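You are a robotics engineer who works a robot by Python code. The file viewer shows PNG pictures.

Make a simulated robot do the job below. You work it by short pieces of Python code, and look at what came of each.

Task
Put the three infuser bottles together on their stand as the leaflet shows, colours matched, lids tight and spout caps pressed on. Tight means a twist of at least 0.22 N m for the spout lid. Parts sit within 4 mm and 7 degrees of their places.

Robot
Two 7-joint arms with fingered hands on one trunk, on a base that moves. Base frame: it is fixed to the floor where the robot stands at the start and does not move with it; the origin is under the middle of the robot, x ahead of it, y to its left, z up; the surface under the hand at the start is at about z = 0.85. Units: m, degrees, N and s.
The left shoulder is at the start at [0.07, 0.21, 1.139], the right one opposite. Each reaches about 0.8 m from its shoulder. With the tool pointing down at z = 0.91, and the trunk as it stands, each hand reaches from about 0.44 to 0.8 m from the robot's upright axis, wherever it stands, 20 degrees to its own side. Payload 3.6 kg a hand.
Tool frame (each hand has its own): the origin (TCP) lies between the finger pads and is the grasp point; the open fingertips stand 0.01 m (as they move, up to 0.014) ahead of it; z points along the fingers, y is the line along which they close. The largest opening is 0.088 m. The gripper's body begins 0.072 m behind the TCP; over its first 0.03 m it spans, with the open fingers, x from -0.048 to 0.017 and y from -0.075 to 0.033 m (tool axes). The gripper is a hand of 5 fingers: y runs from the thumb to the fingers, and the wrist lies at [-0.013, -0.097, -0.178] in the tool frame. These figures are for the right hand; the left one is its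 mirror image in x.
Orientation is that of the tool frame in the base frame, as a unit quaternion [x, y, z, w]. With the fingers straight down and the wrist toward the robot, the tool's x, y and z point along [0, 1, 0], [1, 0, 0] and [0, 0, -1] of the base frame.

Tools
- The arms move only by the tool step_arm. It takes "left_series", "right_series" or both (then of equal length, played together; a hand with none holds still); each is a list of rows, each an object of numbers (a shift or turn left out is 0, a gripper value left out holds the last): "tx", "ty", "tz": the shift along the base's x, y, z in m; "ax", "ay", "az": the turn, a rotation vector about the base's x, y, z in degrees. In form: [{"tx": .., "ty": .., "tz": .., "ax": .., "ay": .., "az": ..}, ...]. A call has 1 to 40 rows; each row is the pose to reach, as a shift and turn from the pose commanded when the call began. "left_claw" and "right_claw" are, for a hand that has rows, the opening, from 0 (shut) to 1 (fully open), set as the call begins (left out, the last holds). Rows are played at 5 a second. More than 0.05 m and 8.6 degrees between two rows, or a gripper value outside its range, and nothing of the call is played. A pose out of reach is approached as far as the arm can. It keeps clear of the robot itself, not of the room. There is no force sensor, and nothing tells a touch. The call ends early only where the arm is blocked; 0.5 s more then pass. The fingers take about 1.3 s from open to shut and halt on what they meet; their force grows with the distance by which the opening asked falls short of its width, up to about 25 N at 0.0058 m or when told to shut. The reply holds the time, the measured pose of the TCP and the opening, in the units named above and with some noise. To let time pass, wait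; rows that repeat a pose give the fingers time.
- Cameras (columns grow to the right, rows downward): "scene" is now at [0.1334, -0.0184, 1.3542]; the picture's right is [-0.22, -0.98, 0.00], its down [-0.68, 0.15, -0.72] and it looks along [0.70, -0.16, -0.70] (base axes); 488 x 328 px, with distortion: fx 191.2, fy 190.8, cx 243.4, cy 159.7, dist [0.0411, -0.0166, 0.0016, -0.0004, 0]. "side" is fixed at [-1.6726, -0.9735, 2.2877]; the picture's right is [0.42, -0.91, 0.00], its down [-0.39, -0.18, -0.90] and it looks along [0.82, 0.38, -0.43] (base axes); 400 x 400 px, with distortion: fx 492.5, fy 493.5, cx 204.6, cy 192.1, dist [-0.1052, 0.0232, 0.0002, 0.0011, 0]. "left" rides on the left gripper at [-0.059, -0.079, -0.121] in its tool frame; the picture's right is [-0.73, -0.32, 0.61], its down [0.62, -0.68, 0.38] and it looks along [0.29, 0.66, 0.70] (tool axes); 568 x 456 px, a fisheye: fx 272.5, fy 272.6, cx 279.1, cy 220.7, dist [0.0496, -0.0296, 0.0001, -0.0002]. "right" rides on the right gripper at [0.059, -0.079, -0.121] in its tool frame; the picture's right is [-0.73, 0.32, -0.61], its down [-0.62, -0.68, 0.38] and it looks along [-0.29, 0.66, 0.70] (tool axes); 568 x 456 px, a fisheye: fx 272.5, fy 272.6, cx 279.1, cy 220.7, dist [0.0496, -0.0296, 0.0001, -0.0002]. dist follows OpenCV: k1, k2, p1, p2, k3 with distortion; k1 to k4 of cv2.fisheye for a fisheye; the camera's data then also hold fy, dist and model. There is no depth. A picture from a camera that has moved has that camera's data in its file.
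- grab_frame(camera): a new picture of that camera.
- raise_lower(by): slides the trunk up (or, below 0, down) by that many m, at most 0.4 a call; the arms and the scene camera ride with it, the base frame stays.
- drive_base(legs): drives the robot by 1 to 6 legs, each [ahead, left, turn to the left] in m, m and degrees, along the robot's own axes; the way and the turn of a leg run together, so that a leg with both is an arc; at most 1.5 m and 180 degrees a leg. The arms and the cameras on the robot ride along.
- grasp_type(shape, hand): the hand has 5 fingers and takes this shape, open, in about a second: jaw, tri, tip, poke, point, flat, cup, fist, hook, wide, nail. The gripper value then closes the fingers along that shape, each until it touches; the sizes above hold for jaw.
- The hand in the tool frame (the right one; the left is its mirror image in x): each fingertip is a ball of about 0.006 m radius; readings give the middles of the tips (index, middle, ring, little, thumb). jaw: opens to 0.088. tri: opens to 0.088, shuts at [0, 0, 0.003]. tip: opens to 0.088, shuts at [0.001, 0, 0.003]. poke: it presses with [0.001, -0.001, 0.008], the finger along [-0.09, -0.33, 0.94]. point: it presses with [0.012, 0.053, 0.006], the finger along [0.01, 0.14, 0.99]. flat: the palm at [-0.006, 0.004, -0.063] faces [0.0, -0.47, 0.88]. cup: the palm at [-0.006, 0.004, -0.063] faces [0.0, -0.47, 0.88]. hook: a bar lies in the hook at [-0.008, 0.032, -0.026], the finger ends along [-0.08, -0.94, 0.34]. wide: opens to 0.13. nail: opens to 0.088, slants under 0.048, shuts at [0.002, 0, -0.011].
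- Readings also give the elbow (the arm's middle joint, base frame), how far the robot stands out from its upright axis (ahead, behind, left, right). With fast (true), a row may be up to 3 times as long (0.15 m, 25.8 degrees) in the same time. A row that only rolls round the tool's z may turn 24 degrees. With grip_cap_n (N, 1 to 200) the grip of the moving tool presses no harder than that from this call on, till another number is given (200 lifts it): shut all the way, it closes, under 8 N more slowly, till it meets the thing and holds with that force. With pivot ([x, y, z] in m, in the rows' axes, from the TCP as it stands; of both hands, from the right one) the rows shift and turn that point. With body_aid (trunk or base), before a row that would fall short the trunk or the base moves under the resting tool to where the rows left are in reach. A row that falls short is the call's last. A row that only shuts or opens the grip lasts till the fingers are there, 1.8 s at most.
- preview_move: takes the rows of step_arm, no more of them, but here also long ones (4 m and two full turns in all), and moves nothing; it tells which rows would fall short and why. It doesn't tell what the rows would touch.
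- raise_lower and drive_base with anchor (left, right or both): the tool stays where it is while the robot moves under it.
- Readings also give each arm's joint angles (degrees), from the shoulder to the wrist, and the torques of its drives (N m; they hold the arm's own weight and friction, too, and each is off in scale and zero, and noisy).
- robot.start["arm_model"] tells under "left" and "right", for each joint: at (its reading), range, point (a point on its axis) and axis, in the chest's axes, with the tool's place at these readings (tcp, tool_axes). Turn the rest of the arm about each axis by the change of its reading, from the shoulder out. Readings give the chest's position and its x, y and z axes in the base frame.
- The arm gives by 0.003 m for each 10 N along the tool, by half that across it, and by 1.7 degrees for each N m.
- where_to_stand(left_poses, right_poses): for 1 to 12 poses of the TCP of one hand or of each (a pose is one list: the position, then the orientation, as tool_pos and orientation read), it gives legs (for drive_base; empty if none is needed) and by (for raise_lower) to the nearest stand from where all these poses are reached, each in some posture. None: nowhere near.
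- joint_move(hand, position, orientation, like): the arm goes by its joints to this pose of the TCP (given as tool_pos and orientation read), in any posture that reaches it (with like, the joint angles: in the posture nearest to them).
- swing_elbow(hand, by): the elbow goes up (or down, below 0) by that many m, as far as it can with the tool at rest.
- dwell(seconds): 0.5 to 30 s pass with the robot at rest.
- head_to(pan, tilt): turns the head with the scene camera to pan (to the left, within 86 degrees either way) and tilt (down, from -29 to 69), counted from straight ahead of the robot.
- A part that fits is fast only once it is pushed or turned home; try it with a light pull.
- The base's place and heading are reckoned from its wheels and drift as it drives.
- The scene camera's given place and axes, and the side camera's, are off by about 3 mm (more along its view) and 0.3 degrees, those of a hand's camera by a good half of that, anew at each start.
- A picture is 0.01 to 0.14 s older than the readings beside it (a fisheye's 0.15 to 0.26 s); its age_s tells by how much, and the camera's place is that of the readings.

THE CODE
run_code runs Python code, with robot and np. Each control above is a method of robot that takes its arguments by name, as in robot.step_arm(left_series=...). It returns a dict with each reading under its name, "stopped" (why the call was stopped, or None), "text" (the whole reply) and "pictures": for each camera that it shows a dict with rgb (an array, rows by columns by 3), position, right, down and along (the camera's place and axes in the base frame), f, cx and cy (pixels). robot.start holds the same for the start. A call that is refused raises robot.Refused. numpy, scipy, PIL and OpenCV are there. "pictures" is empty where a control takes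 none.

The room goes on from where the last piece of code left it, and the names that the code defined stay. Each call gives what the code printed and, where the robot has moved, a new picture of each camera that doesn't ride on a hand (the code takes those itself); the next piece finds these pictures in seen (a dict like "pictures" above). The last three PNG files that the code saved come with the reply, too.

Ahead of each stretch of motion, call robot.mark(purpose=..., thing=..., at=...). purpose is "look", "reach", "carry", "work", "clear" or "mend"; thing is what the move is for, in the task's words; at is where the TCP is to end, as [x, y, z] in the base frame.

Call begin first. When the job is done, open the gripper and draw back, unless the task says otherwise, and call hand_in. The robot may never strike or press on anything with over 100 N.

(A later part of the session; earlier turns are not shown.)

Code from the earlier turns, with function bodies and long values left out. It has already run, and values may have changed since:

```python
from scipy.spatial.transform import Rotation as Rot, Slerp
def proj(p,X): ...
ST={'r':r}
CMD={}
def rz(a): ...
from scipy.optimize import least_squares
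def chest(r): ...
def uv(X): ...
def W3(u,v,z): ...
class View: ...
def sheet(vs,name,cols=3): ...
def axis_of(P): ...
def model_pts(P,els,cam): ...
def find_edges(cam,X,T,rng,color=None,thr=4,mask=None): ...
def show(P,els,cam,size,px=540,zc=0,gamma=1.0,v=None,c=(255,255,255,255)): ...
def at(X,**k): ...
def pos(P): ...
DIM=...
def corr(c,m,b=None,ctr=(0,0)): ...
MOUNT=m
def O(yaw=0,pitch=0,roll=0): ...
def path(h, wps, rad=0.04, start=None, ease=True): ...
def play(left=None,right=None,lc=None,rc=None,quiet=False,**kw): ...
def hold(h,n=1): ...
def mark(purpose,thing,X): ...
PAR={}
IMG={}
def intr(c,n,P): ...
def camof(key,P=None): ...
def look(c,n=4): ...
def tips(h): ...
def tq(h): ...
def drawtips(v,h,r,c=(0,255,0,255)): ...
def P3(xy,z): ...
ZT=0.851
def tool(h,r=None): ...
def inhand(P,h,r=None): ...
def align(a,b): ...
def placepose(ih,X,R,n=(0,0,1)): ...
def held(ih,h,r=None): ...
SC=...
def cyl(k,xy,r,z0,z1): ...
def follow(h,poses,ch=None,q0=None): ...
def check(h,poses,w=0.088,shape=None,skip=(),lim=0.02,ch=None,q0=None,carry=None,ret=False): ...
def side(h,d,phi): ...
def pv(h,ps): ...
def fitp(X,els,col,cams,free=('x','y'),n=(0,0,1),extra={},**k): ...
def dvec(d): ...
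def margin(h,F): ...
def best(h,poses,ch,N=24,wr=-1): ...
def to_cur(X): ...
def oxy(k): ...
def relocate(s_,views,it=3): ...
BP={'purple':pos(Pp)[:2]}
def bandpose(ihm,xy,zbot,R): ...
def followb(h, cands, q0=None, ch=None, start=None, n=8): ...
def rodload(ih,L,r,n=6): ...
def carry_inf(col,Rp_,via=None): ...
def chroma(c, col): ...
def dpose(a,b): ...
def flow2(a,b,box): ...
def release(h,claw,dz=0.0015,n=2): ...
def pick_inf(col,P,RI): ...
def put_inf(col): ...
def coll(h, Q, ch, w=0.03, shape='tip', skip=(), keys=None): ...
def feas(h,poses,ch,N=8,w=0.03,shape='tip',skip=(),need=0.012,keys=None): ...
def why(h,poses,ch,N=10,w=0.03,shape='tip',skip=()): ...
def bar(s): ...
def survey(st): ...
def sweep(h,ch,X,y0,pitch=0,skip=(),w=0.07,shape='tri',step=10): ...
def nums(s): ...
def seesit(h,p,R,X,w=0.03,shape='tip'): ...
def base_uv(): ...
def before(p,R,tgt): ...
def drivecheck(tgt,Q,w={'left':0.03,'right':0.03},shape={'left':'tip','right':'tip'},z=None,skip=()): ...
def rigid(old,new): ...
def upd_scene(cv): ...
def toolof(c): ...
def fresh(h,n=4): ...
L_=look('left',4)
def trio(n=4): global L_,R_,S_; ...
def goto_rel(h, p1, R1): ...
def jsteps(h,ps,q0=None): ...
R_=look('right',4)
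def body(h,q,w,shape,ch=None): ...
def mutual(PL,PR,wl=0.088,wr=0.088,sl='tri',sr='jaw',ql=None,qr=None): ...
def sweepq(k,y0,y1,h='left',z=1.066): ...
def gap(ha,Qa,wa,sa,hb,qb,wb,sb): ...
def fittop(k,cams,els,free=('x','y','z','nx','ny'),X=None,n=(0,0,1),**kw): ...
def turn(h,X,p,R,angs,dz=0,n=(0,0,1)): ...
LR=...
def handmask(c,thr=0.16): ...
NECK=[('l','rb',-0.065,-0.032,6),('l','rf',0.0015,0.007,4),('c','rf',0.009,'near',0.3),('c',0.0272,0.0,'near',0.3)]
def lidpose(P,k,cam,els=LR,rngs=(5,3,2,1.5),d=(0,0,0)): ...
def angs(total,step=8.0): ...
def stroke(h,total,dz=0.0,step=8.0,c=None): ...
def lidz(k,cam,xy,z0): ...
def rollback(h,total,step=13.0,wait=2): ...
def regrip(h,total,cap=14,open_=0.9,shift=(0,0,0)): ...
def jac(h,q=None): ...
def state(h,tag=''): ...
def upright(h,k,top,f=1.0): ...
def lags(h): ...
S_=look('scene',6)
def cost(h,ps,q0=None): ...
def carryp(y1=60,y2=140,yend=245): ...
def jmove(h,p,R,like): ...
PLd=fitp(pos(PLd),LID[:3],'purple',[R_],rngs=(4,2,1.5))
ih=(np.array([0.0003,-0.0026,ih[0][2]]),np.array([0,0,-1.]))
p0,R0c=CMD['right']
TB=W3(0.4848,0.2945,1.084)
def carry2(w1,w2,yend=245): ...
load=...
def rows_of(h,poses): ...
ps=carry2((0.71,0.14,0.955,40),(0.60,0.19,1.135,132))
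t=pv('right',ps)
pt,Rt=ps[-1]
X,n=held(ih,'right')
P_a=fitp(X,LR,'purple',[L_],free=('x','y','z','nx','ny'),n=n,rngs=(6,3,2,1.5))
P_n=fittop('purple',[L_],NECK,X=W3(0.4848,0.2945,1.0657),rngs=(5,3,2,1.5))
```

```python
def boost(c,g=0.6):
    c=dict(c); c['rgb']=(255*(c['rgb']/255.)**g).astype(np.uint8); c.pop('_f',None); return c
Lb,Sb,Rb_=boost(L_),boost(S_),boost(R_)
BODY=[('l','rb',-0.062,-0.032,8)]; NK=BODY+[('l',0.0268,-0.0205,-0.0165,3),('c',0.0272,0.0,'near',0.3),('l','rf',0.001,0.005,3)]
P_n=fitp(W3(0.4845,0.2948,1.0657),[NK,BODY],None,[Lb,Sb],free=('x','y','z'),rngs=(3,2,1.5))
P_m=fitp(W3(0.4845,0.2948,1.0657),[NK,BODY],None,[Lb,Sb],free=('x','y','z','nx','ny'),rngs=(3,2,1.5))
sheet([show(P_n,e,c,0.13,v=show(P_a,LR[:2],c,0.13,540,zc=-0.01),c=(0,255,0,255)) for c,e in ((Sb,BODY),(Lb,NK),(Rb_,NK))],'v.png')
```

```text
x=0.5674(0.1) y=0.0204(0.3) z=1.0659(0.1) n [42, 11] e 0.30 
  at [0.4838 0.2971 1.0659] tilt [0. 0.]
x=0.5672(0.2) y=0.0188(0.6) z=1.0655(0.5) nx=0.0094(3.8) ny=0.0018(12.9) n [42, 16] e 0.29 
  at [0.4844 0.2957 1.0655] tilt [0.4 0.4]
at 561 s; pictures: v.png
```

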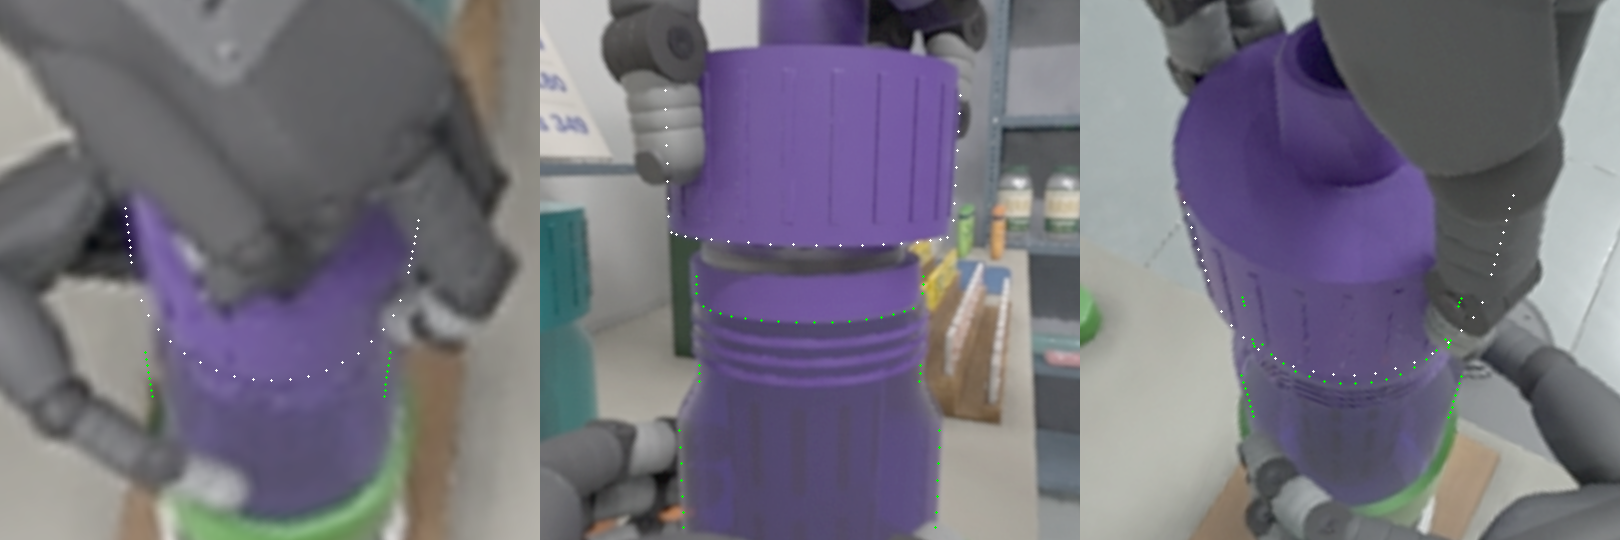

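```python
p,R=CMD['right']; d=W3(0.0004,-0.0002,0); D=Rot.from_rotvec(align(axis_of(P_a),(0,0,1)).as_rotvec()*0.7)
piv=p+R.apply([0,0,0.019]); p=piv+D.apply(p-piv); R1=D*R
play(right=path('right',[(p+d-[0,0,0.0125],R1,0.0045)]))
trio(); fresh('right'); Lb,Sb,Rb_=boost(L_),boost(S_),boost(R_)
P_a=fitp(pos(P_a)+d-[0,0,0.0125],LR,'purple',[L_],free=('x','y','z','nx','ny'),rngs=(5,3,2,1.5))
sheet([View(c,W3(0.4845,0.2955,1.065),0.12,540) for c in (Sb,Lb,Rb_)],'v.png'); print(tq('right'))
```

```text
t 562.7 stopped None base uv [0.177 0.218] 25.6 chest z 1.26
  left [0.4863 0.2992 1.0115] yaw/pitch/roll -15.1 -0.8 -76.9 w 0.0595 jaw q [ 48  43 -85 115 134 -20  -4] err [-2.5  4.2  0.7] 0.2
  right [0.484  0.2927 1.0892] yaw/pitch/roll -115.1 0.7 -0.4 w 0.0589 tri q [ 130    6 -129  114  147  -80 -149] err [ 0.1  0.4 -0.3] 0.4
x=0.5674(0.1) y=0.0195(0.2) z=1.0698(0.1) nx=-0.0109(3.0) ny=-0.0141(3.0) n [63] e 0.25 
  at [0.4842 0.2964 1.0698] tilt [-0.1 -1. ]
[ 9.37  1.72  3.67 -1.92  0.18 -0.44 -0.01]
at 563 s; pictures: scene, side, v.png
```

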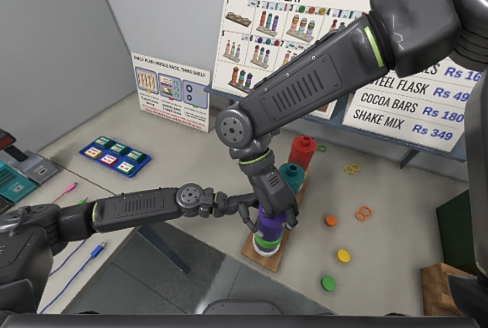

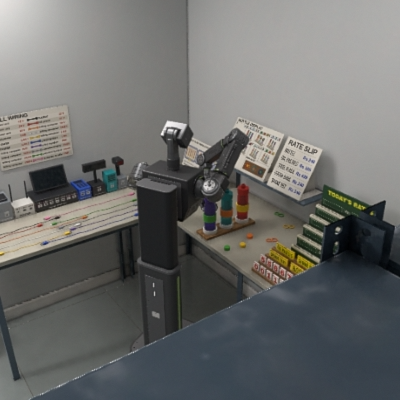

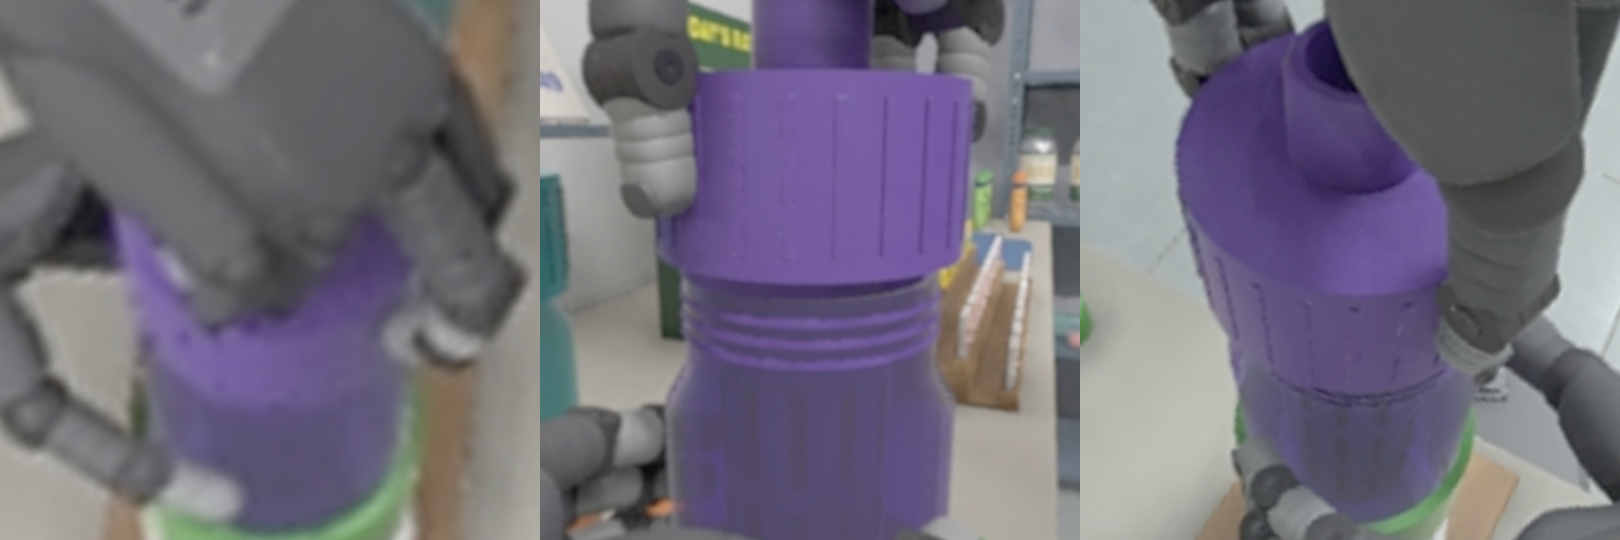

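```python
p,R=CMD['right']
play(right=path('right',[(p-[0,0,0.0165],R,0.0045)])); L_0=look('left',3); AX=W3(0.4843,0.2962,0); z=lidz('purple',L_0,AX,1.0556); print(z,tq('right'))
RS=[L_0]
if 1.0535<z<1.0575:
    p,R=CMD['right']; A=angs(-132); Dl=align(R.apply([0,0,-1.]),(0,0,1)).as_rotvec(); c=np.array([0.0003,-0.002,0]); X=p+R.apply(c); PR=[]
    for a in A:
        Ra=rz(a)*Rot.from_rotvec(Dl*min(1,a/-90))*R; PR.append((X-Ra.apply(c)+[0,0,-0.001*a/A[-1]],Ra))
    print(cost('right',PR)); t=pv('right',PR); print(t); assert 'every row' in t
    mark('work','screw the purple lid on',PR[-1][0])
    play(right=PR); state('right','132'); RS.append(look('left',3)); print(lidz('purple',RS[-1],AX,1.054)); lags('right')
sheet([View(boost(c),P3(AX,1.05),0.11,600) for c in RS],'v.png')
```

```text
t 564.0 stopped None base uv [0.177 0.218] 25.6 chest z 1.2598
  left [0.4864 0.2987 1.0113] yaw/pitch/roll -15.1 -0.8 -76.9 w 0.0599 jaw q [ 48  43 -85 115 134 -20  -3] err [-2.5  3.8  0.5] 0.2
  right [0.4837 0.291  1.076 ] yaw/pitch/roll -115.1 0.7 -0.3 w 0.0589 tri q [ 127    7 -128  114  144  -80 -147] err [-0.3 -1.3  3. ] 0.3
1.0565 [ 8.49  2.18  3.06 -0.71 -0.06 -0.1  -0.04]
(np.float64(22.502374879390572), 1, 18, [139, 36, -146, 141, 119, -13, -22])
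every row is in reach
t 568.2 stopped None base uv [0.177 0.218] 25.6 chest z 1.2599
  left [0.4865 0.2988 1.0115] yaw/pitch/roll -15.1 -0.8 -76.9 w 0.0595 jaw q [ 48  43 -85 115 134 -20  -3] err [-2.3  3.9  0.7] 0.2
  right [0.4842 0.2948 1.0737] yaw/pitch/roll 113.1 0.0 -0.1 w 0.0587 tri q [ 124   49 -128  142   99  -30   -6] err [-0.3 -1.2  1.7] 0.1
132 tq [ 7.69 -2.02  3.26 -0.73 -0.24  0.13 -0.1 ] other [ 3.4   0.26 -0.33  0.  ] yaw lag 0.08 other 0.11 x tips [ 7.4 -6.5 -0.2] Jz [-0.4  -0.06 -0.8 ]
1.0558
   lag [ 0.26 -0.1   0.14] [0.18 0.14 0.1 ]
at 568 s; pictures: scene, side, v.png
```

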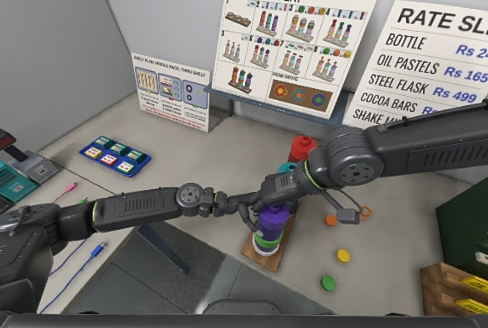

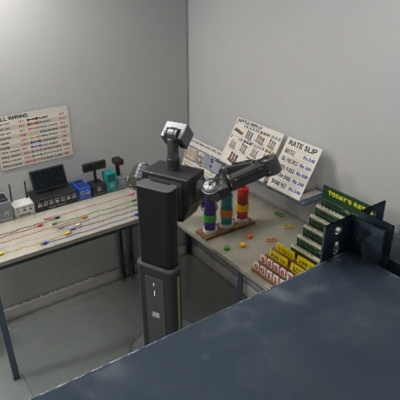

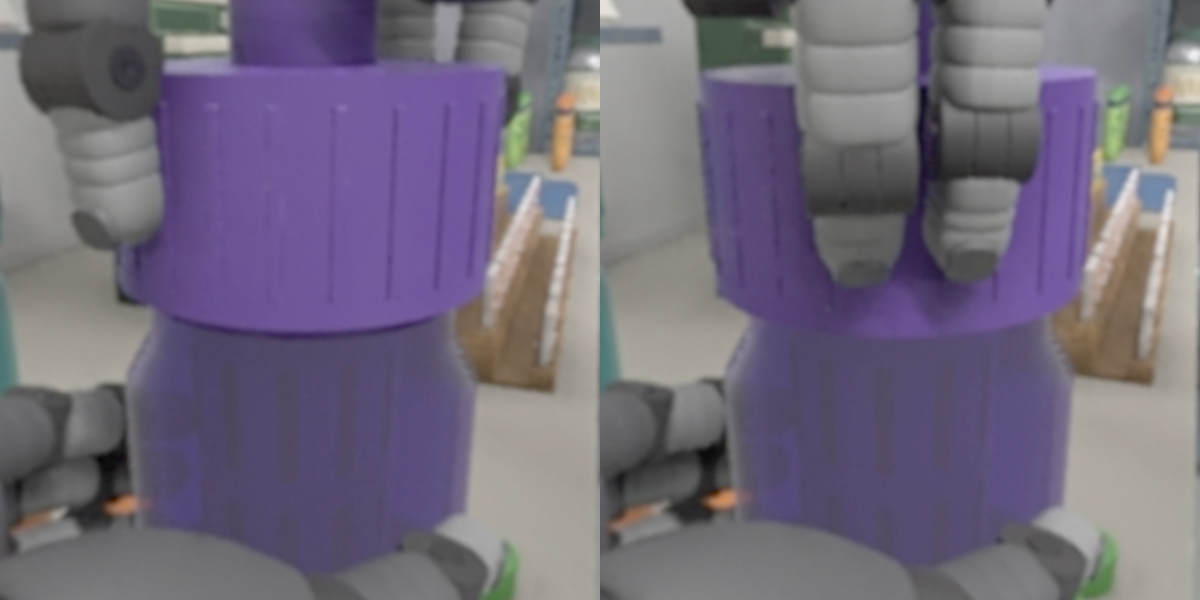

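```python
ps=rollback('right',150); print(cost('right',ps)); t=pv('right',ps); print(t); check('right',ps,w=0.08,shape='tri',skip=('purple',),lim=0.03); mutual(hold('left'),ps,wl=0.064,wr=0.08,sl='jaw',sr='tri')
assert 'every row' in t
tot=132; RS=[]; p,R=CMD['right']; sh=R.apply(c)*[1,1,0]+W3(0.0003,0.0005,0)
for i in range(3):
    regrip('right',150,cap=12,shift=sh); sh=np.zeros(3)
    play(right=stroke('right',-150,dz=-0.0017),quiet=True); tot+=150; state('right',str(tot)); RS.append(look('left',2)); z=lidz('purple',RS[-1],AX,1.0565-tot*0.0042/360); print(z)
    if lags('right')>0.4: break
sheet([View(boost(c_),P3(AX,1.05),0.11,530) for c_ in RS],'v.png')
```

```text
(np.float64(19.96559289914398), 1, 15, [129, 2, -128, 116, 139, -80, -158])
every row is in reach
right 15 rows; ik fails [] q end [129, 2, -128, 116, 139, -80, -158] | teal.lid:thumb 29@7
  arms apart 25 mm ('palm', 'tip', 12)
t 573.8 stopped None base uv [0.177 0.218] 25.6 chest z 1.2589
  left [0.4863 0.2995 1.0115] yaw/pitch/roll -15.4 -0.4 -77.0 w 0.0593 jaw q [ 48  43 -85 116 134 -20  -3] err [-2.6  4.5  0.7] 0.2
  right [0.4854 0.2941 1.0731] yaw/pitch/roll -97.2 0.3 -0.0 w 0.0592 tri q [ 128    3 -127  116  138  -81 -157] err [ 0.  -0.3  1.1] 0.3
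282 tq [ 8.05 -1.62  4.88 -0.97 -0.3   0.36 -0.08] other [ 3.65  0.24 -0.69 -0.08] yaw lag 0.08 other 0.13 x tips [ 7.3 -6.7  0. ] Jz [-0.38 -0.06 -0.8 ]
1.0545
   lag [ 0.1  -0.06  0.1 ] [0.2  0.11 0.12]
t 585.0 stopped None base uv [0.177 0.218] 25.6 chest z 1.2591
  left [0.4858 0.2965 1.0102] yaw/pitch/roll -16.1 0.3 -77.0 w 0.0597 jaw q [ 48  43 -85 115 134 -20  -4] err [-3.1  1.6 -0.6] 0.2
  right [0.4849 0.2936 1.0706] yaw/pitch/roll -97.3 0.2 -0.2 w 0.0582 tri q [ 128    3 -127  116  138  -81 -157] err [-0.5 -0.9  0.3] 0.4
432 tq [ 8.19 -1.65  5.27 -0.85 -0.17  0.75  0.01] other [ 3.52  0.23 -0.48 -0.05] yaw lag 0.31 other 0.16 x tips [ 7.4 -6.9 -0.2] Jz [-0.41 -0.08 -0.8 ]
1.0517
   lag [0.14 0.21 0.18] [ 0.06 -0.12 -0.05]
t 596.1 stopped None base uv [0.177 0.218] 25.6 chest z 1.2588
  left [0.487  0.2972 1.01  ] yaw/pitch/roll -16.8 0.9 -77.1 w 0.0592 jaw q [ 48  43 -85 115 134 -20  -4] err [-1.9  2.3 -0.8] 0.3
  right [0.4856 0.2942 1.069 ] yaw/pitch/roll -97.1 0.1 -0.3 w 0.0585 tri q [ 128    3 -127  116  137  -81 -157] err [ 0.2 -0.2  0.4] 0.4
582 tq [ 8.13 -2.2   4.58 -0.46 -0.12  0.63  0.  ] other [ 2.95  0.23 -0.2  -0.02] yaw lag 0.08 other 0.16 x tips [ 8.1 -7.4  0.1] Jz [-0.41 -0.06 -0.8 ]
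1.05
   lag [ 0.29 -0.09  0.02] [ 0.08 -0.16 -0.06]
at 601 s; pictures: scene, side, v.png
```

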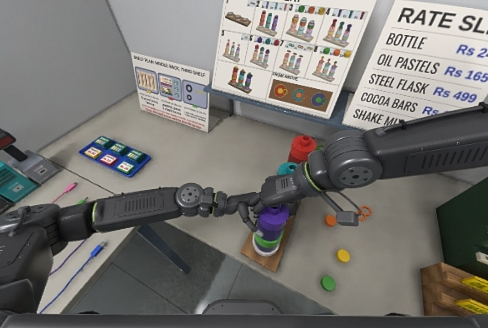

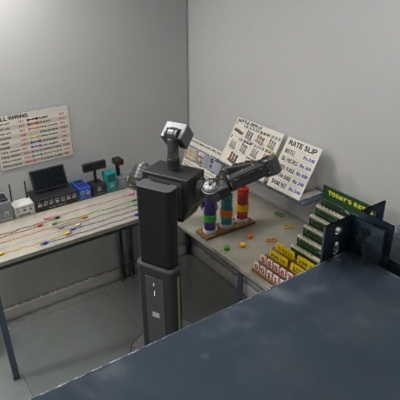

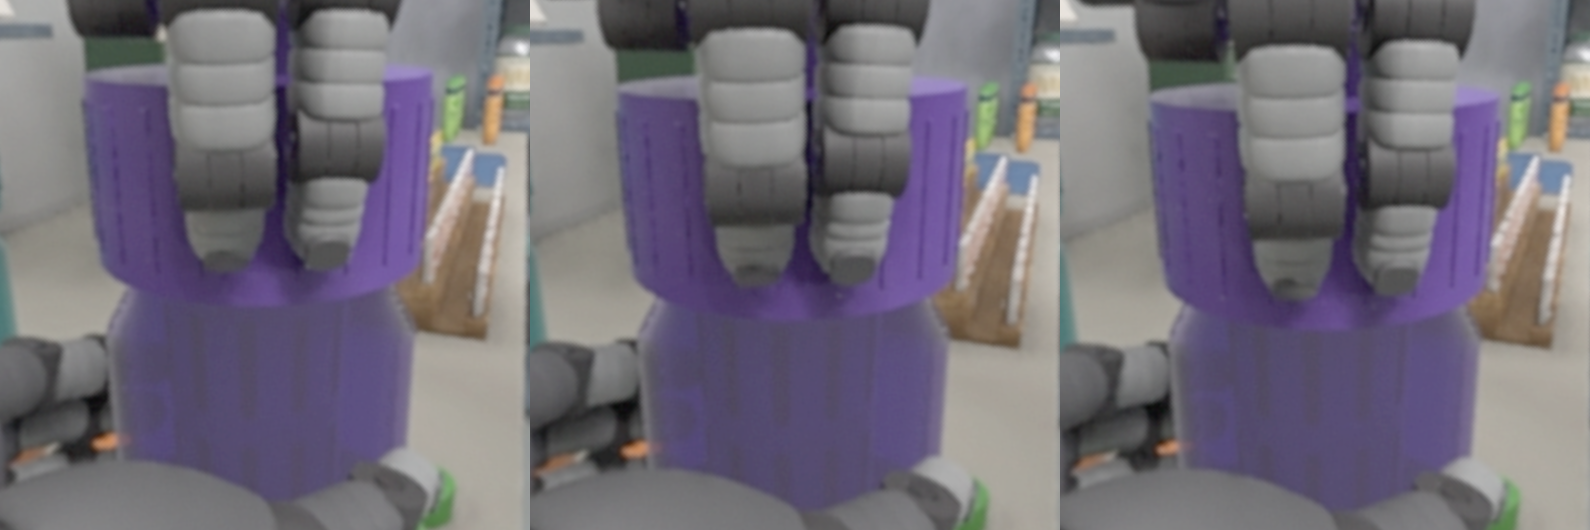

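```python
regrip('right',150,cap=13,shift=np.array([0,0,0.0015]))
play(right=stroke('right',-136,dz=-0.0014),quiet=True); tot+=136; state('right',str(tot)); RS=[look('left',2)]; print(lidz('purple',RS[-1],AX,1.0485)); g=lags('right')
while g<0.6 and tot<735:
    a=8 if g<0.35 else 5
    play(right=stroke('right',-a,step=4.5),quiet=True); tot+=a; state('right',str(tot)); RS.append(look('left',2)); g=lags('right')
sheet([View(boost(c_),P3(AX,1.05),0.11,400) for c_ in RS],'v.png',4)
```

```text
t 606.2 stopped None base uv [0.177 0.218] 25.6 chest z 1.2604
  left [0.4867 0.2972 1.0101] yaw/pitch/roll -16.1 0.3 -77.0 w 0.059 jaw q [ 48  43 -85 115 134 -20  -4] err [-2.2  2.2 -0.7] 0.2
  right [0.4865 0.2943 1.068 ] yaw/pitch/roll -97.1 0.3 0.1 w 0.0623 tri q [ 127    3 -126  116  136  -81 -156] err [ 1.2 -0.2 -0.4] 0.4
718 tq [ 8.91 -1.82  4.55 -0.99  0.05  1.12  0.15] other [ 3.77  0.39 -0.26  0.03] yaw lag 0.30 other -0.20 x tips [ 7.9 -5.4 -1.3] Jz [-0.41 -0.35 -0.8 ]
1.0483
   lag [0.12 0.04 0.32] [ 0.07 -0.13 -0.3 ]
726 tq [ 7.99 -0.83  5.16 -1.88  0.05  0.93  0.21] other [ 3.76  0.41 -0.13  0.01] yaw lag 0.73 other -0.37 x tips [ 8.5 -6.9 -0.1] Jz [-0.39 -0.21 -0.8 ]
   lag [-0.15  0.09  0.54] [ 0.18 -0.12 -0.43]
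731 tq [ 7.83 -0.74  4.91 -1.83 -0.04  0.72  0.26] other [ 3.81  0.43 -0.27  0.  ] yaw lag 0.57 other -0.44 x tips [ 8.5 -7.4  1.1] Jz [-0.37 -0.09 -0.8 ]
   lag [-0.02  0.06  0.47] [ 0.2  -0.13 -0.6 ]
736 tq [ 8.45 -0.16  5.31 -1.98 -0.33  0.74  0.34] other [ 4.13  0.35 -0.39  0.  ] yaw lag 1.10 other -0.68 x tips [ 8.5 -7.   0.4] Jz [-0.34  0.02 -0.8 ]
   lag [-0.    0.22  1.05] [ 0.17 -0.07 -0.69]
at 614 s; pictures: scene, side, v.png
```

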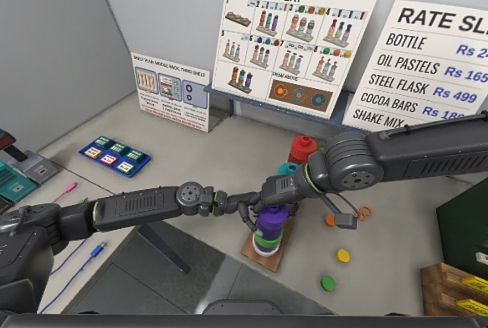

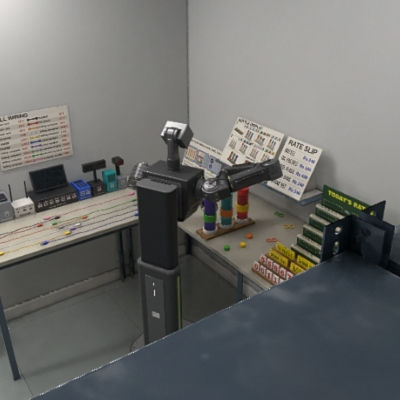

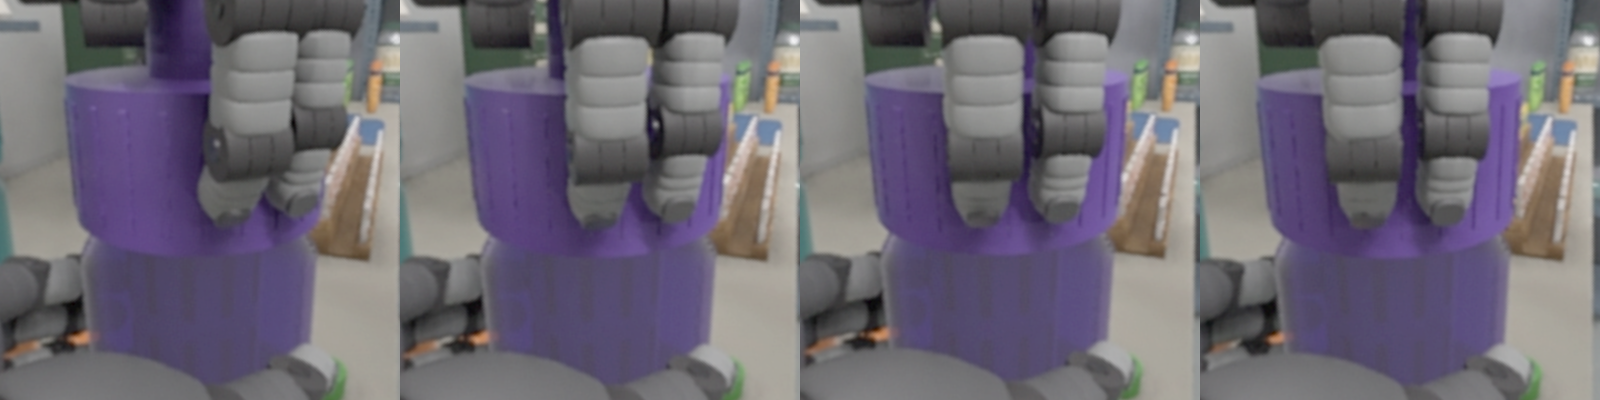

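```python
p,R=CMD['right']; mark('clear','purple lid',p+[0,0,0.06])
play(right=hold('right',2),rc=1.0,quiet=True); print(tq('right'))
for k in ('purple.inf','purple.str'): SC.pop(k,None)
cyl('purple.lid',BP['purple'],0.033,1.047,1.082); cyl('purple.spout',BP['purple'],0.012,1.08,1.102)
c0,C0=chest(ST['r']); ZL=1.082
def chz(z): return (np.array([c0[0],c0[1],z]),C0)
for z in (1.12,1.19,1.26,1.33):
    ch=chz(z)
    print('z',z)
    print('  teal 88, roll 0/15/25 ',nums(feas('right',[(P3(BP['teal'],ZL+0.03),O(88,0,r)) for r in (0,15,25)],ch,N=14,skip=('teal',),need=0.008)[0]))
    print('  purple 88            ',nums(feas('right',[(P3(BP['purple'],ZL+0.03),O(88,0,r)) for r in (0,15,25)],ch,N=14,skip=('purple',),need=0.008)[0]))
    for r in (0,15,22): print('  red yaw 0..-92 roll',r,nums(feas('right',[(P3(BP['red'],ZL+0.03),O(y,0,r)) for y in (20,0,-20,-40,-60,-75,-92)],ch,N=20,skip=('red',),need=0.008)[0]))
    print('  yellow pick roll 0/10/15/22',nums(feas('right',[(W3(0.908,0.0855,ZT+0.008),O(47,0,r)) for r in (0,10,15,22)],ch,N=14,need=0.006)[0]))
    print('  green pick',nums(feas('right',[(W3(0.9665,0.232,ZT+0.008),O(13,0,r)) for r in (-22,10,15,22)],ch,N=14,need=0.006,skip=('wall',))[0]))
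```

```text
[ 7.58 -2.11  4.77 -0.04 -0.09  0.47  0.03]
z 1.12
  teal 88, roll 0/15/25  21 17 14
  purple 88              7 12 15
  red yaw 0..-92 roll 0 15  5  3  1  .  .  .
  red yaw 0..-92 roll 15 19  5  6  5  1  .  .
  red yaw 0..-92 roll 22 23 10  4  2  1  .  .
  yellow pick roll 0/10/15/22  .  . 24 15
  green pick 18  . 36 39
z 1.19
  teal 88, roll 0/15/25  18 26 24
  purple 88              .  5  9
  red yaw 0..-92 roll 0  7  6  3  2  .  .  .
  red yaw 0..-92 roll 15 20 14  9  4  1  .  .
  red yaw 0..-92 roll 22 24 16  4  2  1  1  .
  yellow pick roll 0/10/15/22  .  . 22  .
  green pick 26  . 33 29
z 1.26
  teal 88, roll 0/15/25  15 24 30
  purple 88              .  2  7
  red yaw 0..-92 roll 0 19 10  8  4  1  .  .
  red yaw 0..-92 roll 15 21  9 10  7  3  1  .
  red yaw 0..-92 roll 22 22 14  3  3  .  .  .
  yellow pick roll 0/10/15/22  .  .  .  .
  green pick  .  .  .  .
z 1.33
  teal 88, roll 0/15/25  15 24 31
  purple 88              .  3  8
  red yaw 0..-92 roll 0  9  8  3  3  1  .  .
  red yaw 0..-92 roll 15 23 13  5  3  1  .  .
  red yaw 0..-92 roll 22 23 14  2  3  .  .  .
  yellow pick roll 0/10/15/22  .  .  .  .
  green pick  .  .  .  .
at 617 s; pictures: scene, side
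```

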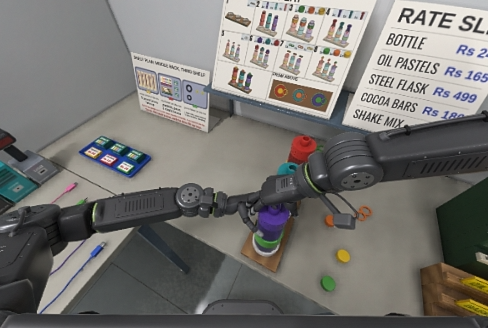

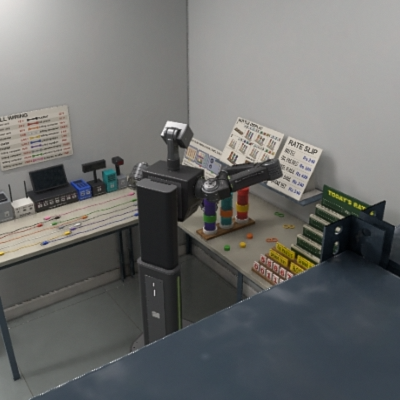

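```python
R4=camof('r4'); S_=look('scene',8)
DIM.update(lo=0.0185,li=0.01275,so=0.017,si=0.0115,lt=0.004)
RL=[('c','lo','lt','far',0.15),('c','lo',0,'near',0.15),('c','li','lt','near',0.15),('c','li',0,'far',0.15)]
RSm=[('c','so','lt','far',0.15),('c','so',0,'near',0.15),('c','si','lt','near',0.15),('c','si',0,'far',0.15)]
LP={'orange':(W3(0.7355,0.026,ZT),W3(0.7085,0.041,ZT)),'yellow':(W3(0.896,0.0965,ZT),W3(0.919,0.0755,ZT)),'green':(W3(0.970,0.216,ZT),W3(0.963,0.246,ZT))}
vs=[]
for k,c in (('orange',R4),('green',R4)):
    A=fitp(LP[k][0],RL,k,[c],free=('x','y','lo','li','lt'),rngs=(4,2,1.5)); B=fitp(LP[k][1],RSm,k,[c],free=('x','y','so','si','lt'),rngs=(4,2,1.5))
    d=uv(pos(B)-pos(A)); print(k,'dist',np.hypot(*d[:2]),'heading',np.degrees(np.arctan2(d[1],d[0]))); LP[k]=(pos(A),pos(B))
    vs.append(show(B,RSm,c,0.1,v=show(A,RL,c,0.11,520)))
k='yellow'; c=S_
A=fitp(LP[k][0],RL,k,[c],rngs=(2,1.5)); B=fitp(LP[k][1],RSm,k,[c],rngs=(2,1.5)); d=uv(pos(B)-pos(A)); print(k,'dist',np.hypot(*d[:2]),'heading',np.degrees(np.arctan2(d[1],d[0]))); LP[k]=(pos(A),pos(B))
vs.append(show(B,RSm,c,0.1,v=show(A,RL,c,0.11,520))); sheet(vs,'v.png')
```

```text
x=0.6513(0.0) y=-0.3430(0.1) lo=0.0182(0.1) li=0.0132(0.1) lt=-0.0002(0.5) n [81] e 0.04 
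  at [0.7358 0.0222 0.851 ] tilt [0. 0.]
x=0.6349(0.0) y=-0.3162(0.1) so=0.0167(0.1) si=0.0115(0.1) lt=-0.0005(0.7) n [79] e 0.05 
  at [0.7083 0.0375 0.851 ] tilt [0. 0.]
orange dist 0.03146645614340046 heading 150.9435667252643
x=0.9502(0.5) y=-0.2923(0.2) lo=0.0185(0.4) li=0.0124(0.4) lt=0.0001(0.9) n [81] e 0.25 
  at [0.971  0.2135 0.851 ] tilt [0. 0.]
x=0.9559(0.6) y=-0.2594(0.2) so=0.0128(0.3) si=0.0142(0.4) lt=0.0086(0.9) n [79] e 0.29 
  at [0.9597 0.2449 0.851 ] tilt [0. 0.]
green dist 0.03339751620629194 heading 109.80140118125827
x=0.8274(nan) y=-0.3572(nan) n [0] e nan 
  at [0.896  0.0965 0.851 ] tilt [0. 0.]
x=0.8370(nan) y=-0.3868(nan) n [0] e nan 
  at [0.919  0.0755 0.851 ] tilt [0. 0.]
yellow dist 0.03114482300479491 heading -42.39743779750005
at 617 s; pictures: v.png
```

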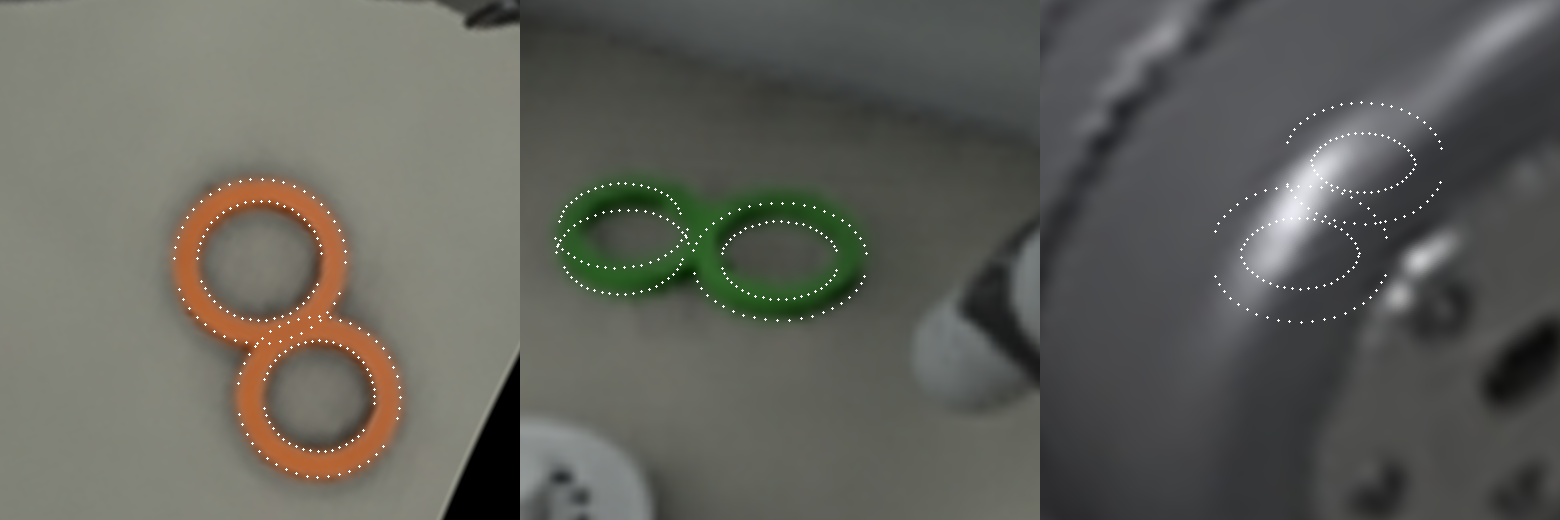

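```python
DIM.update(lo=0.0182,li=0.0131,so=0.0166,si=0.0115,lt=0.004); LD=0.0315
def loop_pts(Lp,cam):
    P=at([Lp['x'],Lp['y'],Lp['z']],**DIM); P['nx'],P['ny']=Lp.get('nx',0),Lp.get('ny',0); P['lt']=Lp.get('lt',DIM['lt']); n=axis_of(P)
    e=dvec(Lp['hd']); e=e-(e@n)*n; e/=np.linalg.norm(e); Q=dict(P); Q['x'],Q['y'],Q['z']=pos(P)+e*LD
    X1,T1,v1=model_pts(P,RL,cam); X2,T2,v2=model_pts(Q,RSm,cam)
    rad=lambda X,C:np.linalg.norm(np.cross(X-C,n),axis=1); outer=np.arange(192)<96
    v1&=~(outer&(rad(X1,pos(Q))<DIM['so']+0.004)); v2&=~(outer&(rad(X2,pos(P))<DIM['lo']+0.004))
    return np.vstack([X1,X2]),np.vstack([T1,T2]),np.r_[v1,v2]
SCL=dict(x=1000,y=1000,z=1000,hd=0.5,nx=30,ny=30,lt=1000)
def fitloop(Lp,col,cams,free=('x','y','hd'),rngs=(5,3,2,1.5),verbose=True):
    Lp=dict(Lp)
    for rng in rngs:
        D=[]
        for c in cams:
            X,T,vis=loop_pts(Lp,c); E,nn,ok=find_edges(c,X,T,rng,col,4,c.get('mask')); D.append((E,nn,ok&vis))
        def res(x):
            Q=dict(Lp); Q.update({k:v/SCL[k] for k,v in zip(free,x)})
            return np.concatenate([(((proj(c,loop_pts(Q,c)[0])-E)*nn).sum(1))[ok] for c,(E,nn,ok) in zip(cams,D)])
        s=least_squares(res,[Lp.get(k,DIM.get(k,0))*SCL[k] for k in free],loss='soft_l1' if rng>2.5 else 'cauchy',f_scale=0.5,max_nfev=25)
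        Lp.update({k:float(v/SCL[k]) for k,v in zip(free,s.x)})
    if verbose: print('  loop',uv(pos(Lp)),'hd %.1f'%Lp['hd'],'tilt',np.degrees(uv(axis_of(Lp))[:2]).round(1),'lt',Lp.get('lt'),'n',[int(d[2].sum()) for d in D],'e %.2f'%np.median(abs(res(s.x))))
    return Lp
def showloop(Lp,cam,size=0.11,px=520,v=None,c=(255,255,255,255),gamma=1.0):
    v=v or View(cam,pos(Lp)+dvec(Lp['hd'])*0.014,size,px,gamma=gamma); X,T,vis=loop_pts(Lp,cam); v.dots(X[vis],c); return v
raw=IMG['r4'][0]; R4c=intr(corr(raw,MOUNT['right']),'right',PAR); raw=IMG['s4'][0]; S4c=intr(corr(raw,MOUNT['scene']),'scene',PAR)
LO=fitloop(at(W3(0.7365,0.026,ZT),hd=151),'orange',[R4c]); LG=fitloop(at(W3(0.970,0.217,ZT),hd=103),'green',[R4c],free=('x','y','hd','lt')); fitloop(LG,'green',[S4c],rngs=(2,1.5)); fitloop(LO,'orange',[S4c],rngs=(2,1.5))
LY=fitloop(at(W3(0.896,0.0965,ZT),hd=-43),'yellow',[S4c],rngs=(2,1.5))
sheet([showloop(LO,R4c),showloop(LG,R4c),showloop(LY,S4c)],'v.png')
```

```text
loop [0.7355 0.024  0.851 ] hd 150.9 tilt [0. 0.] lt None n [151] e 0.33
  loop [0.9697 0.2158 0.851 ] hd 103.4 tilt [0. 0.] lt -0.005199296020611483 n [155] e 0.23
  loop [0.9662 0.2146 0.851 ] hd 102.9 tilt [0. 0.] lt -0.005199296020611483 n [105] e 0.14
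  loop [0.7338 0.0251 0.851 ] hd 151.4 tilt [0. 0.] lt None n [151] e 0.24
  loop [0.8991 0.0941 0.851 ] hd -41.9 tilt [0. 0.] lt None n [151] e 0.25
at 617 s; pictures: v.png
```

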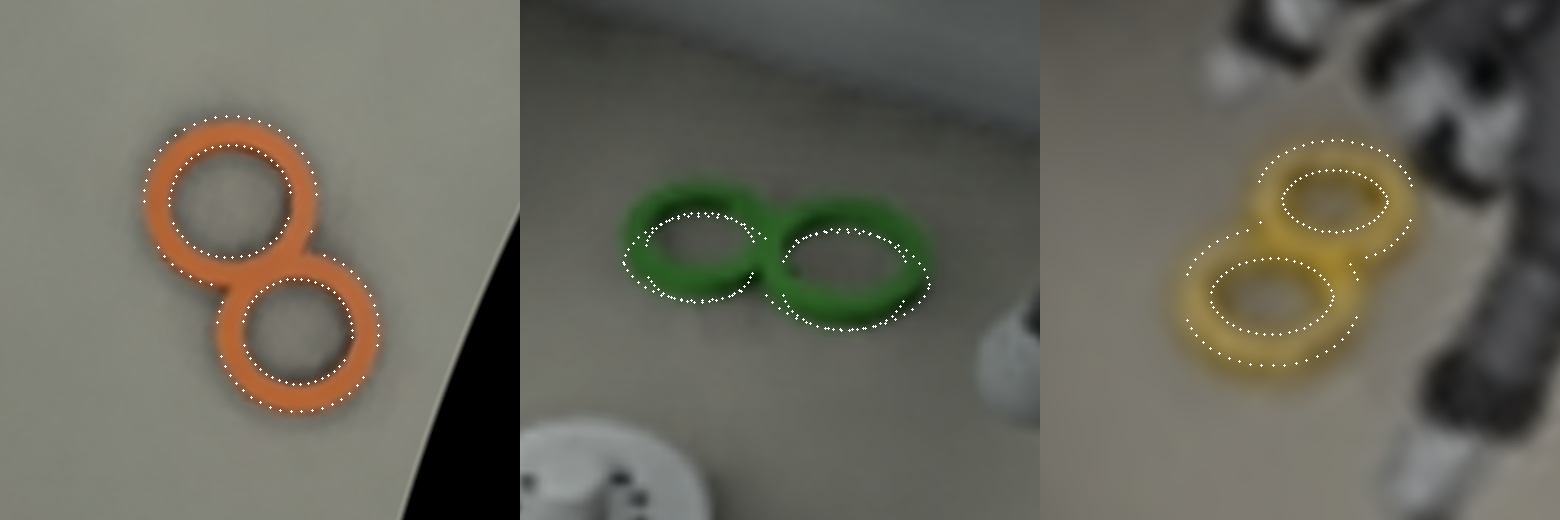

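```python
LG.pop('lt'); LG.update(at(W3(0.970,0.217,ZT))); LG=fitloop(LG,'green',[R4c]); fitloop(LG,'green',[S4c],rngs=(2,1.5))
def waist(Lp): return pos(Lp)+dvec(Lp['hd'])*0.0169
ROLL=15
Rp=O(LO['hd']-90,0,ROLL); GO=waist(LO)+[0,0,0.03]
p,R=CMD['right']
PR=path('right',[(p+[0,0,0.07],O(108),0.022),(W3(0.58,0.16,1.11),O(90,0,10)),(GO+[0,0,0.05],Rp),(GO,Rp,0.025)],rad=0.03)
print(cost('right',PR)); check('right',PR,shape='tri',lim=0.03); print(pv('right',PR))
a,Ra=CMD['left']
PL=[(a,Ra)]*2+path('left',[(a-dvec(-106)*0.08+[0,0,0.005],side('left',-108,72),0.025),(W3(0.56,0.43,1.09),O(-35,0,-40)),(W3(0.62,0.45,1.17),O(-35))],rad=0.03)
print(cost('left',PL)); check('left',PL,w=0.08,shape='jaw',lim=0.03); mutual(PL,PR,wl=0.08,sl='jaw',sr='tri'); print(pv('left',PL))
print([seesit('left',W3(0.62,0.45,z),O(-35),P3(BP[k],1.1),0.088,'jaw') for z in (1.17,1.04) for k in ('red','teal','purple')])
```

```text
loop [0.9698 0.2158 0.851 ] hd 103.0 tilt [0. 0.] lt None n [158] e 0.22
  loop [0.9666 0.2139 0.851 ] hd 102.9 tilt [0. 0.] lt None n [108] e 0.37
(np.float64(11.323079557664784), 1, 16, [97, 79, -141, 88, 154, -32, -72])
right 16 rows; ik fails [] q end [97, 79, -141, 88, 154, -32, -72] | purple.spout:curl 7@0, purple.lid:thumb 10@0, purple.neck:tip 17@0, table:tip 19@15
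every row is in reach
(np.float64(6.514419019768802), 22, 16, [102, 36, -89, 103, 96, -59, 9])
left 16 rows; ik fails [] q end [102, 36, -89, 103, 96, -59, 9] | purple:tip 5@0, purple.band:tip 7@0, teal.band:finger 15@0, teal:finger 17@0, purple.neck:thumb 23@0, purple.lid:thumb 24@0, teal.neck:finger 26@0, teal.lid:finger 27@2
  arms apart 35 mm ('thumb', 'tip', 0)
every row is in reach
[(112, [325, 122], 0.32), (183, [424, 124], 0.26), (406, [552, 144], 0.25), (146, [248, 34], 0.26), (192, [362, -8], 0.19), (482, [553, -16], 0.17)]
at 617 s; pictures: scene, side
```

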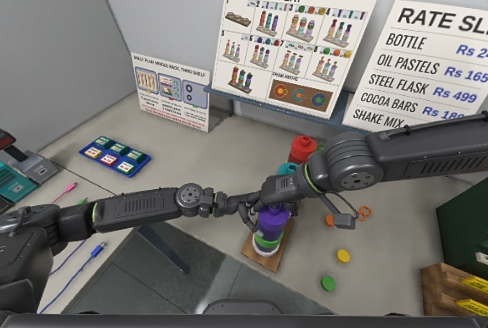

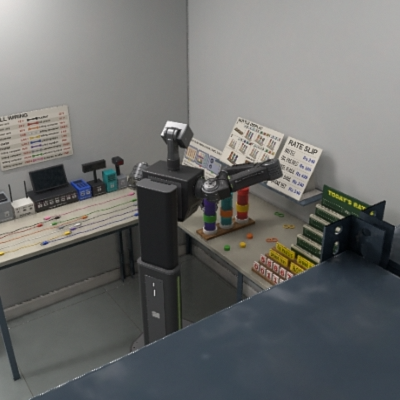

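```python
mark('reach','orange loop',waist(LO)+[0,0,0.004])
play(left=PL,right=PR,lc=0.92)
ST['r']=robot.grasp_type(shape='nail',hand='right'); print(tips('right'))
trio(); fresh('right')
LO=fitloop(LO,'orange',[R_])
SP=[('c','rsp','hs','far'),('c','rsi','hs','all'),('c','rl','hl','all'),('l','rl',0.004,0.03,5),('c','rl',0,'near',0.2)]
vs=[drawtips(showloop(LO,R_,0.16),'right',ST['r'])]; TOP={}
for k in ('red','teal','purple'):
    TOP[k]=fitp(P3(BP[k],1.047),SP,k,[L_],free=('x','y','z'),rngs=(4,2,1.5)); vs.append(show(TOP[k],SP,L_,0.12,520,zc=0.03))
sheet(vs,'v.png',2)
```

```text
t 621.5 stopped None base uv [0.177 0.218] 25.6 chest z 1.2575
  left [0.6179 0.4506 1.1699] yaw/pitch/roll -35.1 0.3 -0.2 w 0.0811 jaw q [103  37 -90 105  96 -58  10] err [-2.1  0.6 -0.1] 0.4
  right [0.7208 0.0318 0.8798] yaw/pitch/roll 61.2 -0.2 14.9 w 0.0879 tri q [  81   82 -120   90  143  -34  -64] err [ 0.1 -0.4 -1.2] 0.3
[[ 0.0003  0.0496  0.0022]
 [-0.0085 -0.0027 -0.0342]
 [-0.0206 -0.0057 -0.0453]
 [-0.031  -0.007  -0.0528]
 [ 0.0005 -0.0496  0.0006]]
  loop [0.7362 0.0225 0.851 ] hd 150.9 tilt [0. 0.] lt None n [107] e 0.35
x=0.7621(0.1) y=-0.1019(0.3) z=1.0511(0.3) n [146] e 0.18 
  at [0.7134 0.2866 1.0511] tilt [0. 0.]
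x=0.6640(0.1) y=-0.0418(0.3) z=1.0507(0.3) n [139] e 0.25 
  at [0.5985 0.2906 1.0507] tilt [0. 0.]
x=0.5671(0.2) y=0.0178(0.3) z=1.0505(0.4) n [113] e 0.30 
  at [0.4849 0.2947 1.0505] tilt [0. 0.]
at 623 s; pictures: scene, side, v.png
```

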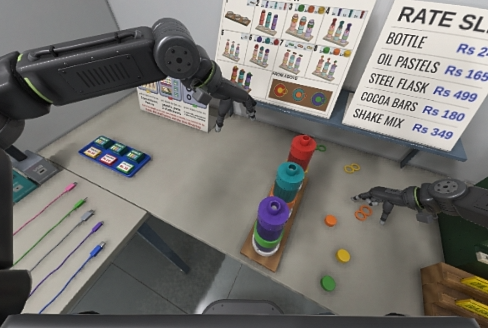

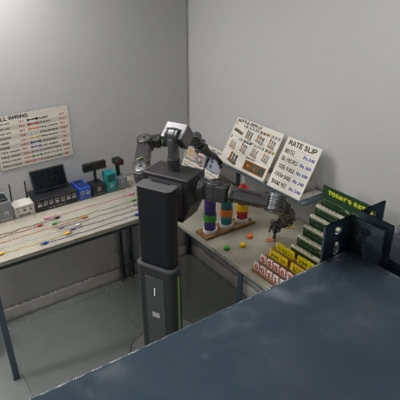

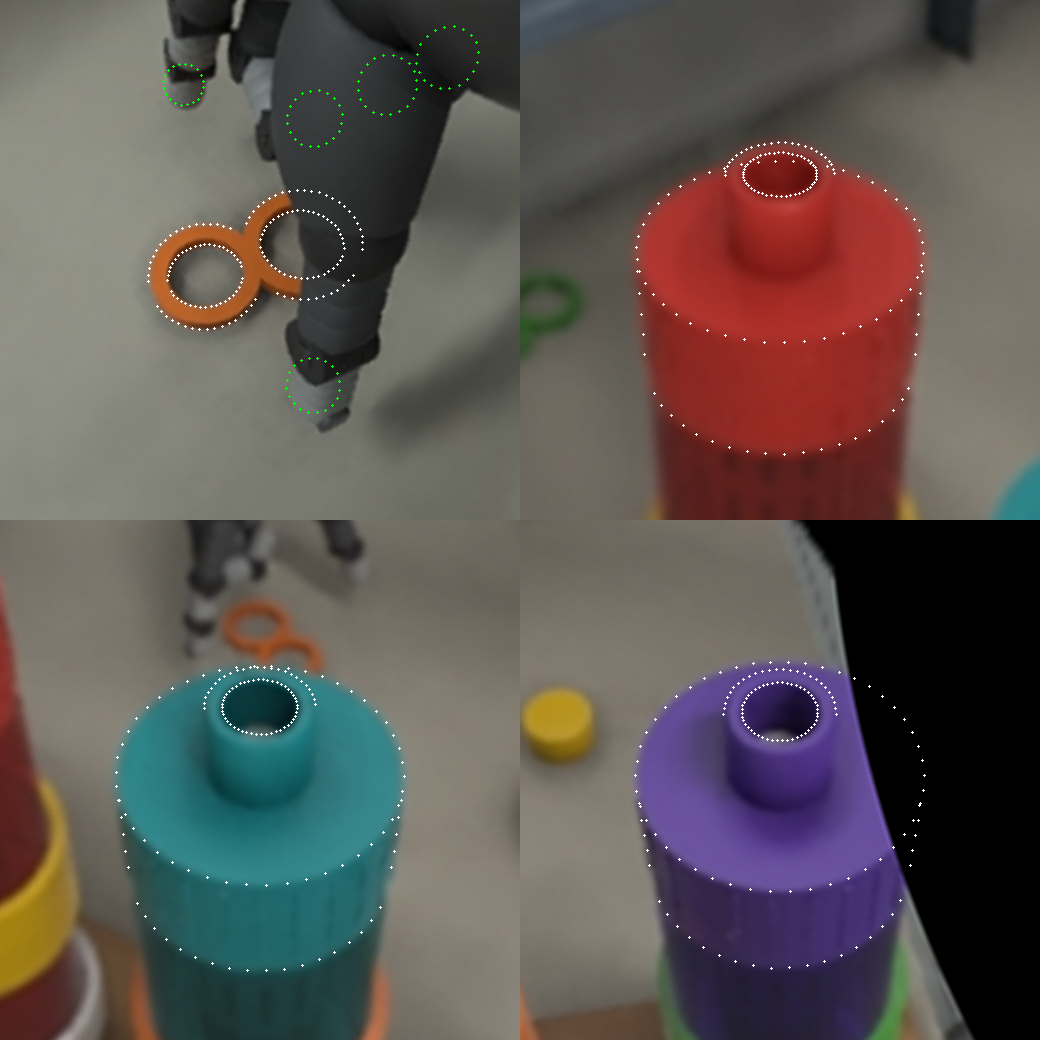

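```python
Rp=O(LO['hd']-90,0,ROLL); p,R=tool('right'); off=CMD['right'][0]-p
play(right=path('right',[(waist(LO)+[0,0,0.011]+off,Rp,0.006)]),rc=0.40,grip_cap_n=5); print(tips('right'))
trio(); p,R=fresh('right'); print(uv(p),uv(waist(LO)))
LO=fitloop(LO,'orange',[R_])
sheet([drawtips(showloop(LO,R_,0.12,700),'right',ST['r']),drawtips(View(L_,p+[0,0,0.02],0.16,700),'right',ST['r']),drawtips(View(S_,p+[0,0,0.02],0.16,700),'right',ST['r'])],'v.png',2)
```

```text
t 624.2 stopped None base uv [0.177 0.218] 25.6 chest z 1.2575
  left [0.618  0.4505 1.1697] yaw/pitch/roll -35.1 0.3 -0.2 w 0.0811 jaw q [103  37 -90 105  96 -58  10] err [-2.   0.5 -0.3] 0.4
  right [0.7226 0.0299 0.864 ] yaw/pitch/roll 60.9 -0.2 14.9 w 0.037 nail q [  77   80 -118   86  148  -33  -69] err [ 0.7 -0.6  1.9] 0.2
[[ 0.0008  0.0231 -0.0108]
 [-0.007  -0.0035 -0.0399]
 [-0.0215 -0.0061 -0.0473]
 [-0.0306 -0.0074 -0.0524]
 [ 0.0011 -0.0251 -0.0124]]
[0.7217 0.0303 0.862 ] [0.7215 0.0307 0.851 ]
  loop [0.7355 0.022  0.851 ] hd 150.7 tilt [0. 0.] lt None n [106] e 0.50
at 624 s; pictures: scene, side, v.png
```

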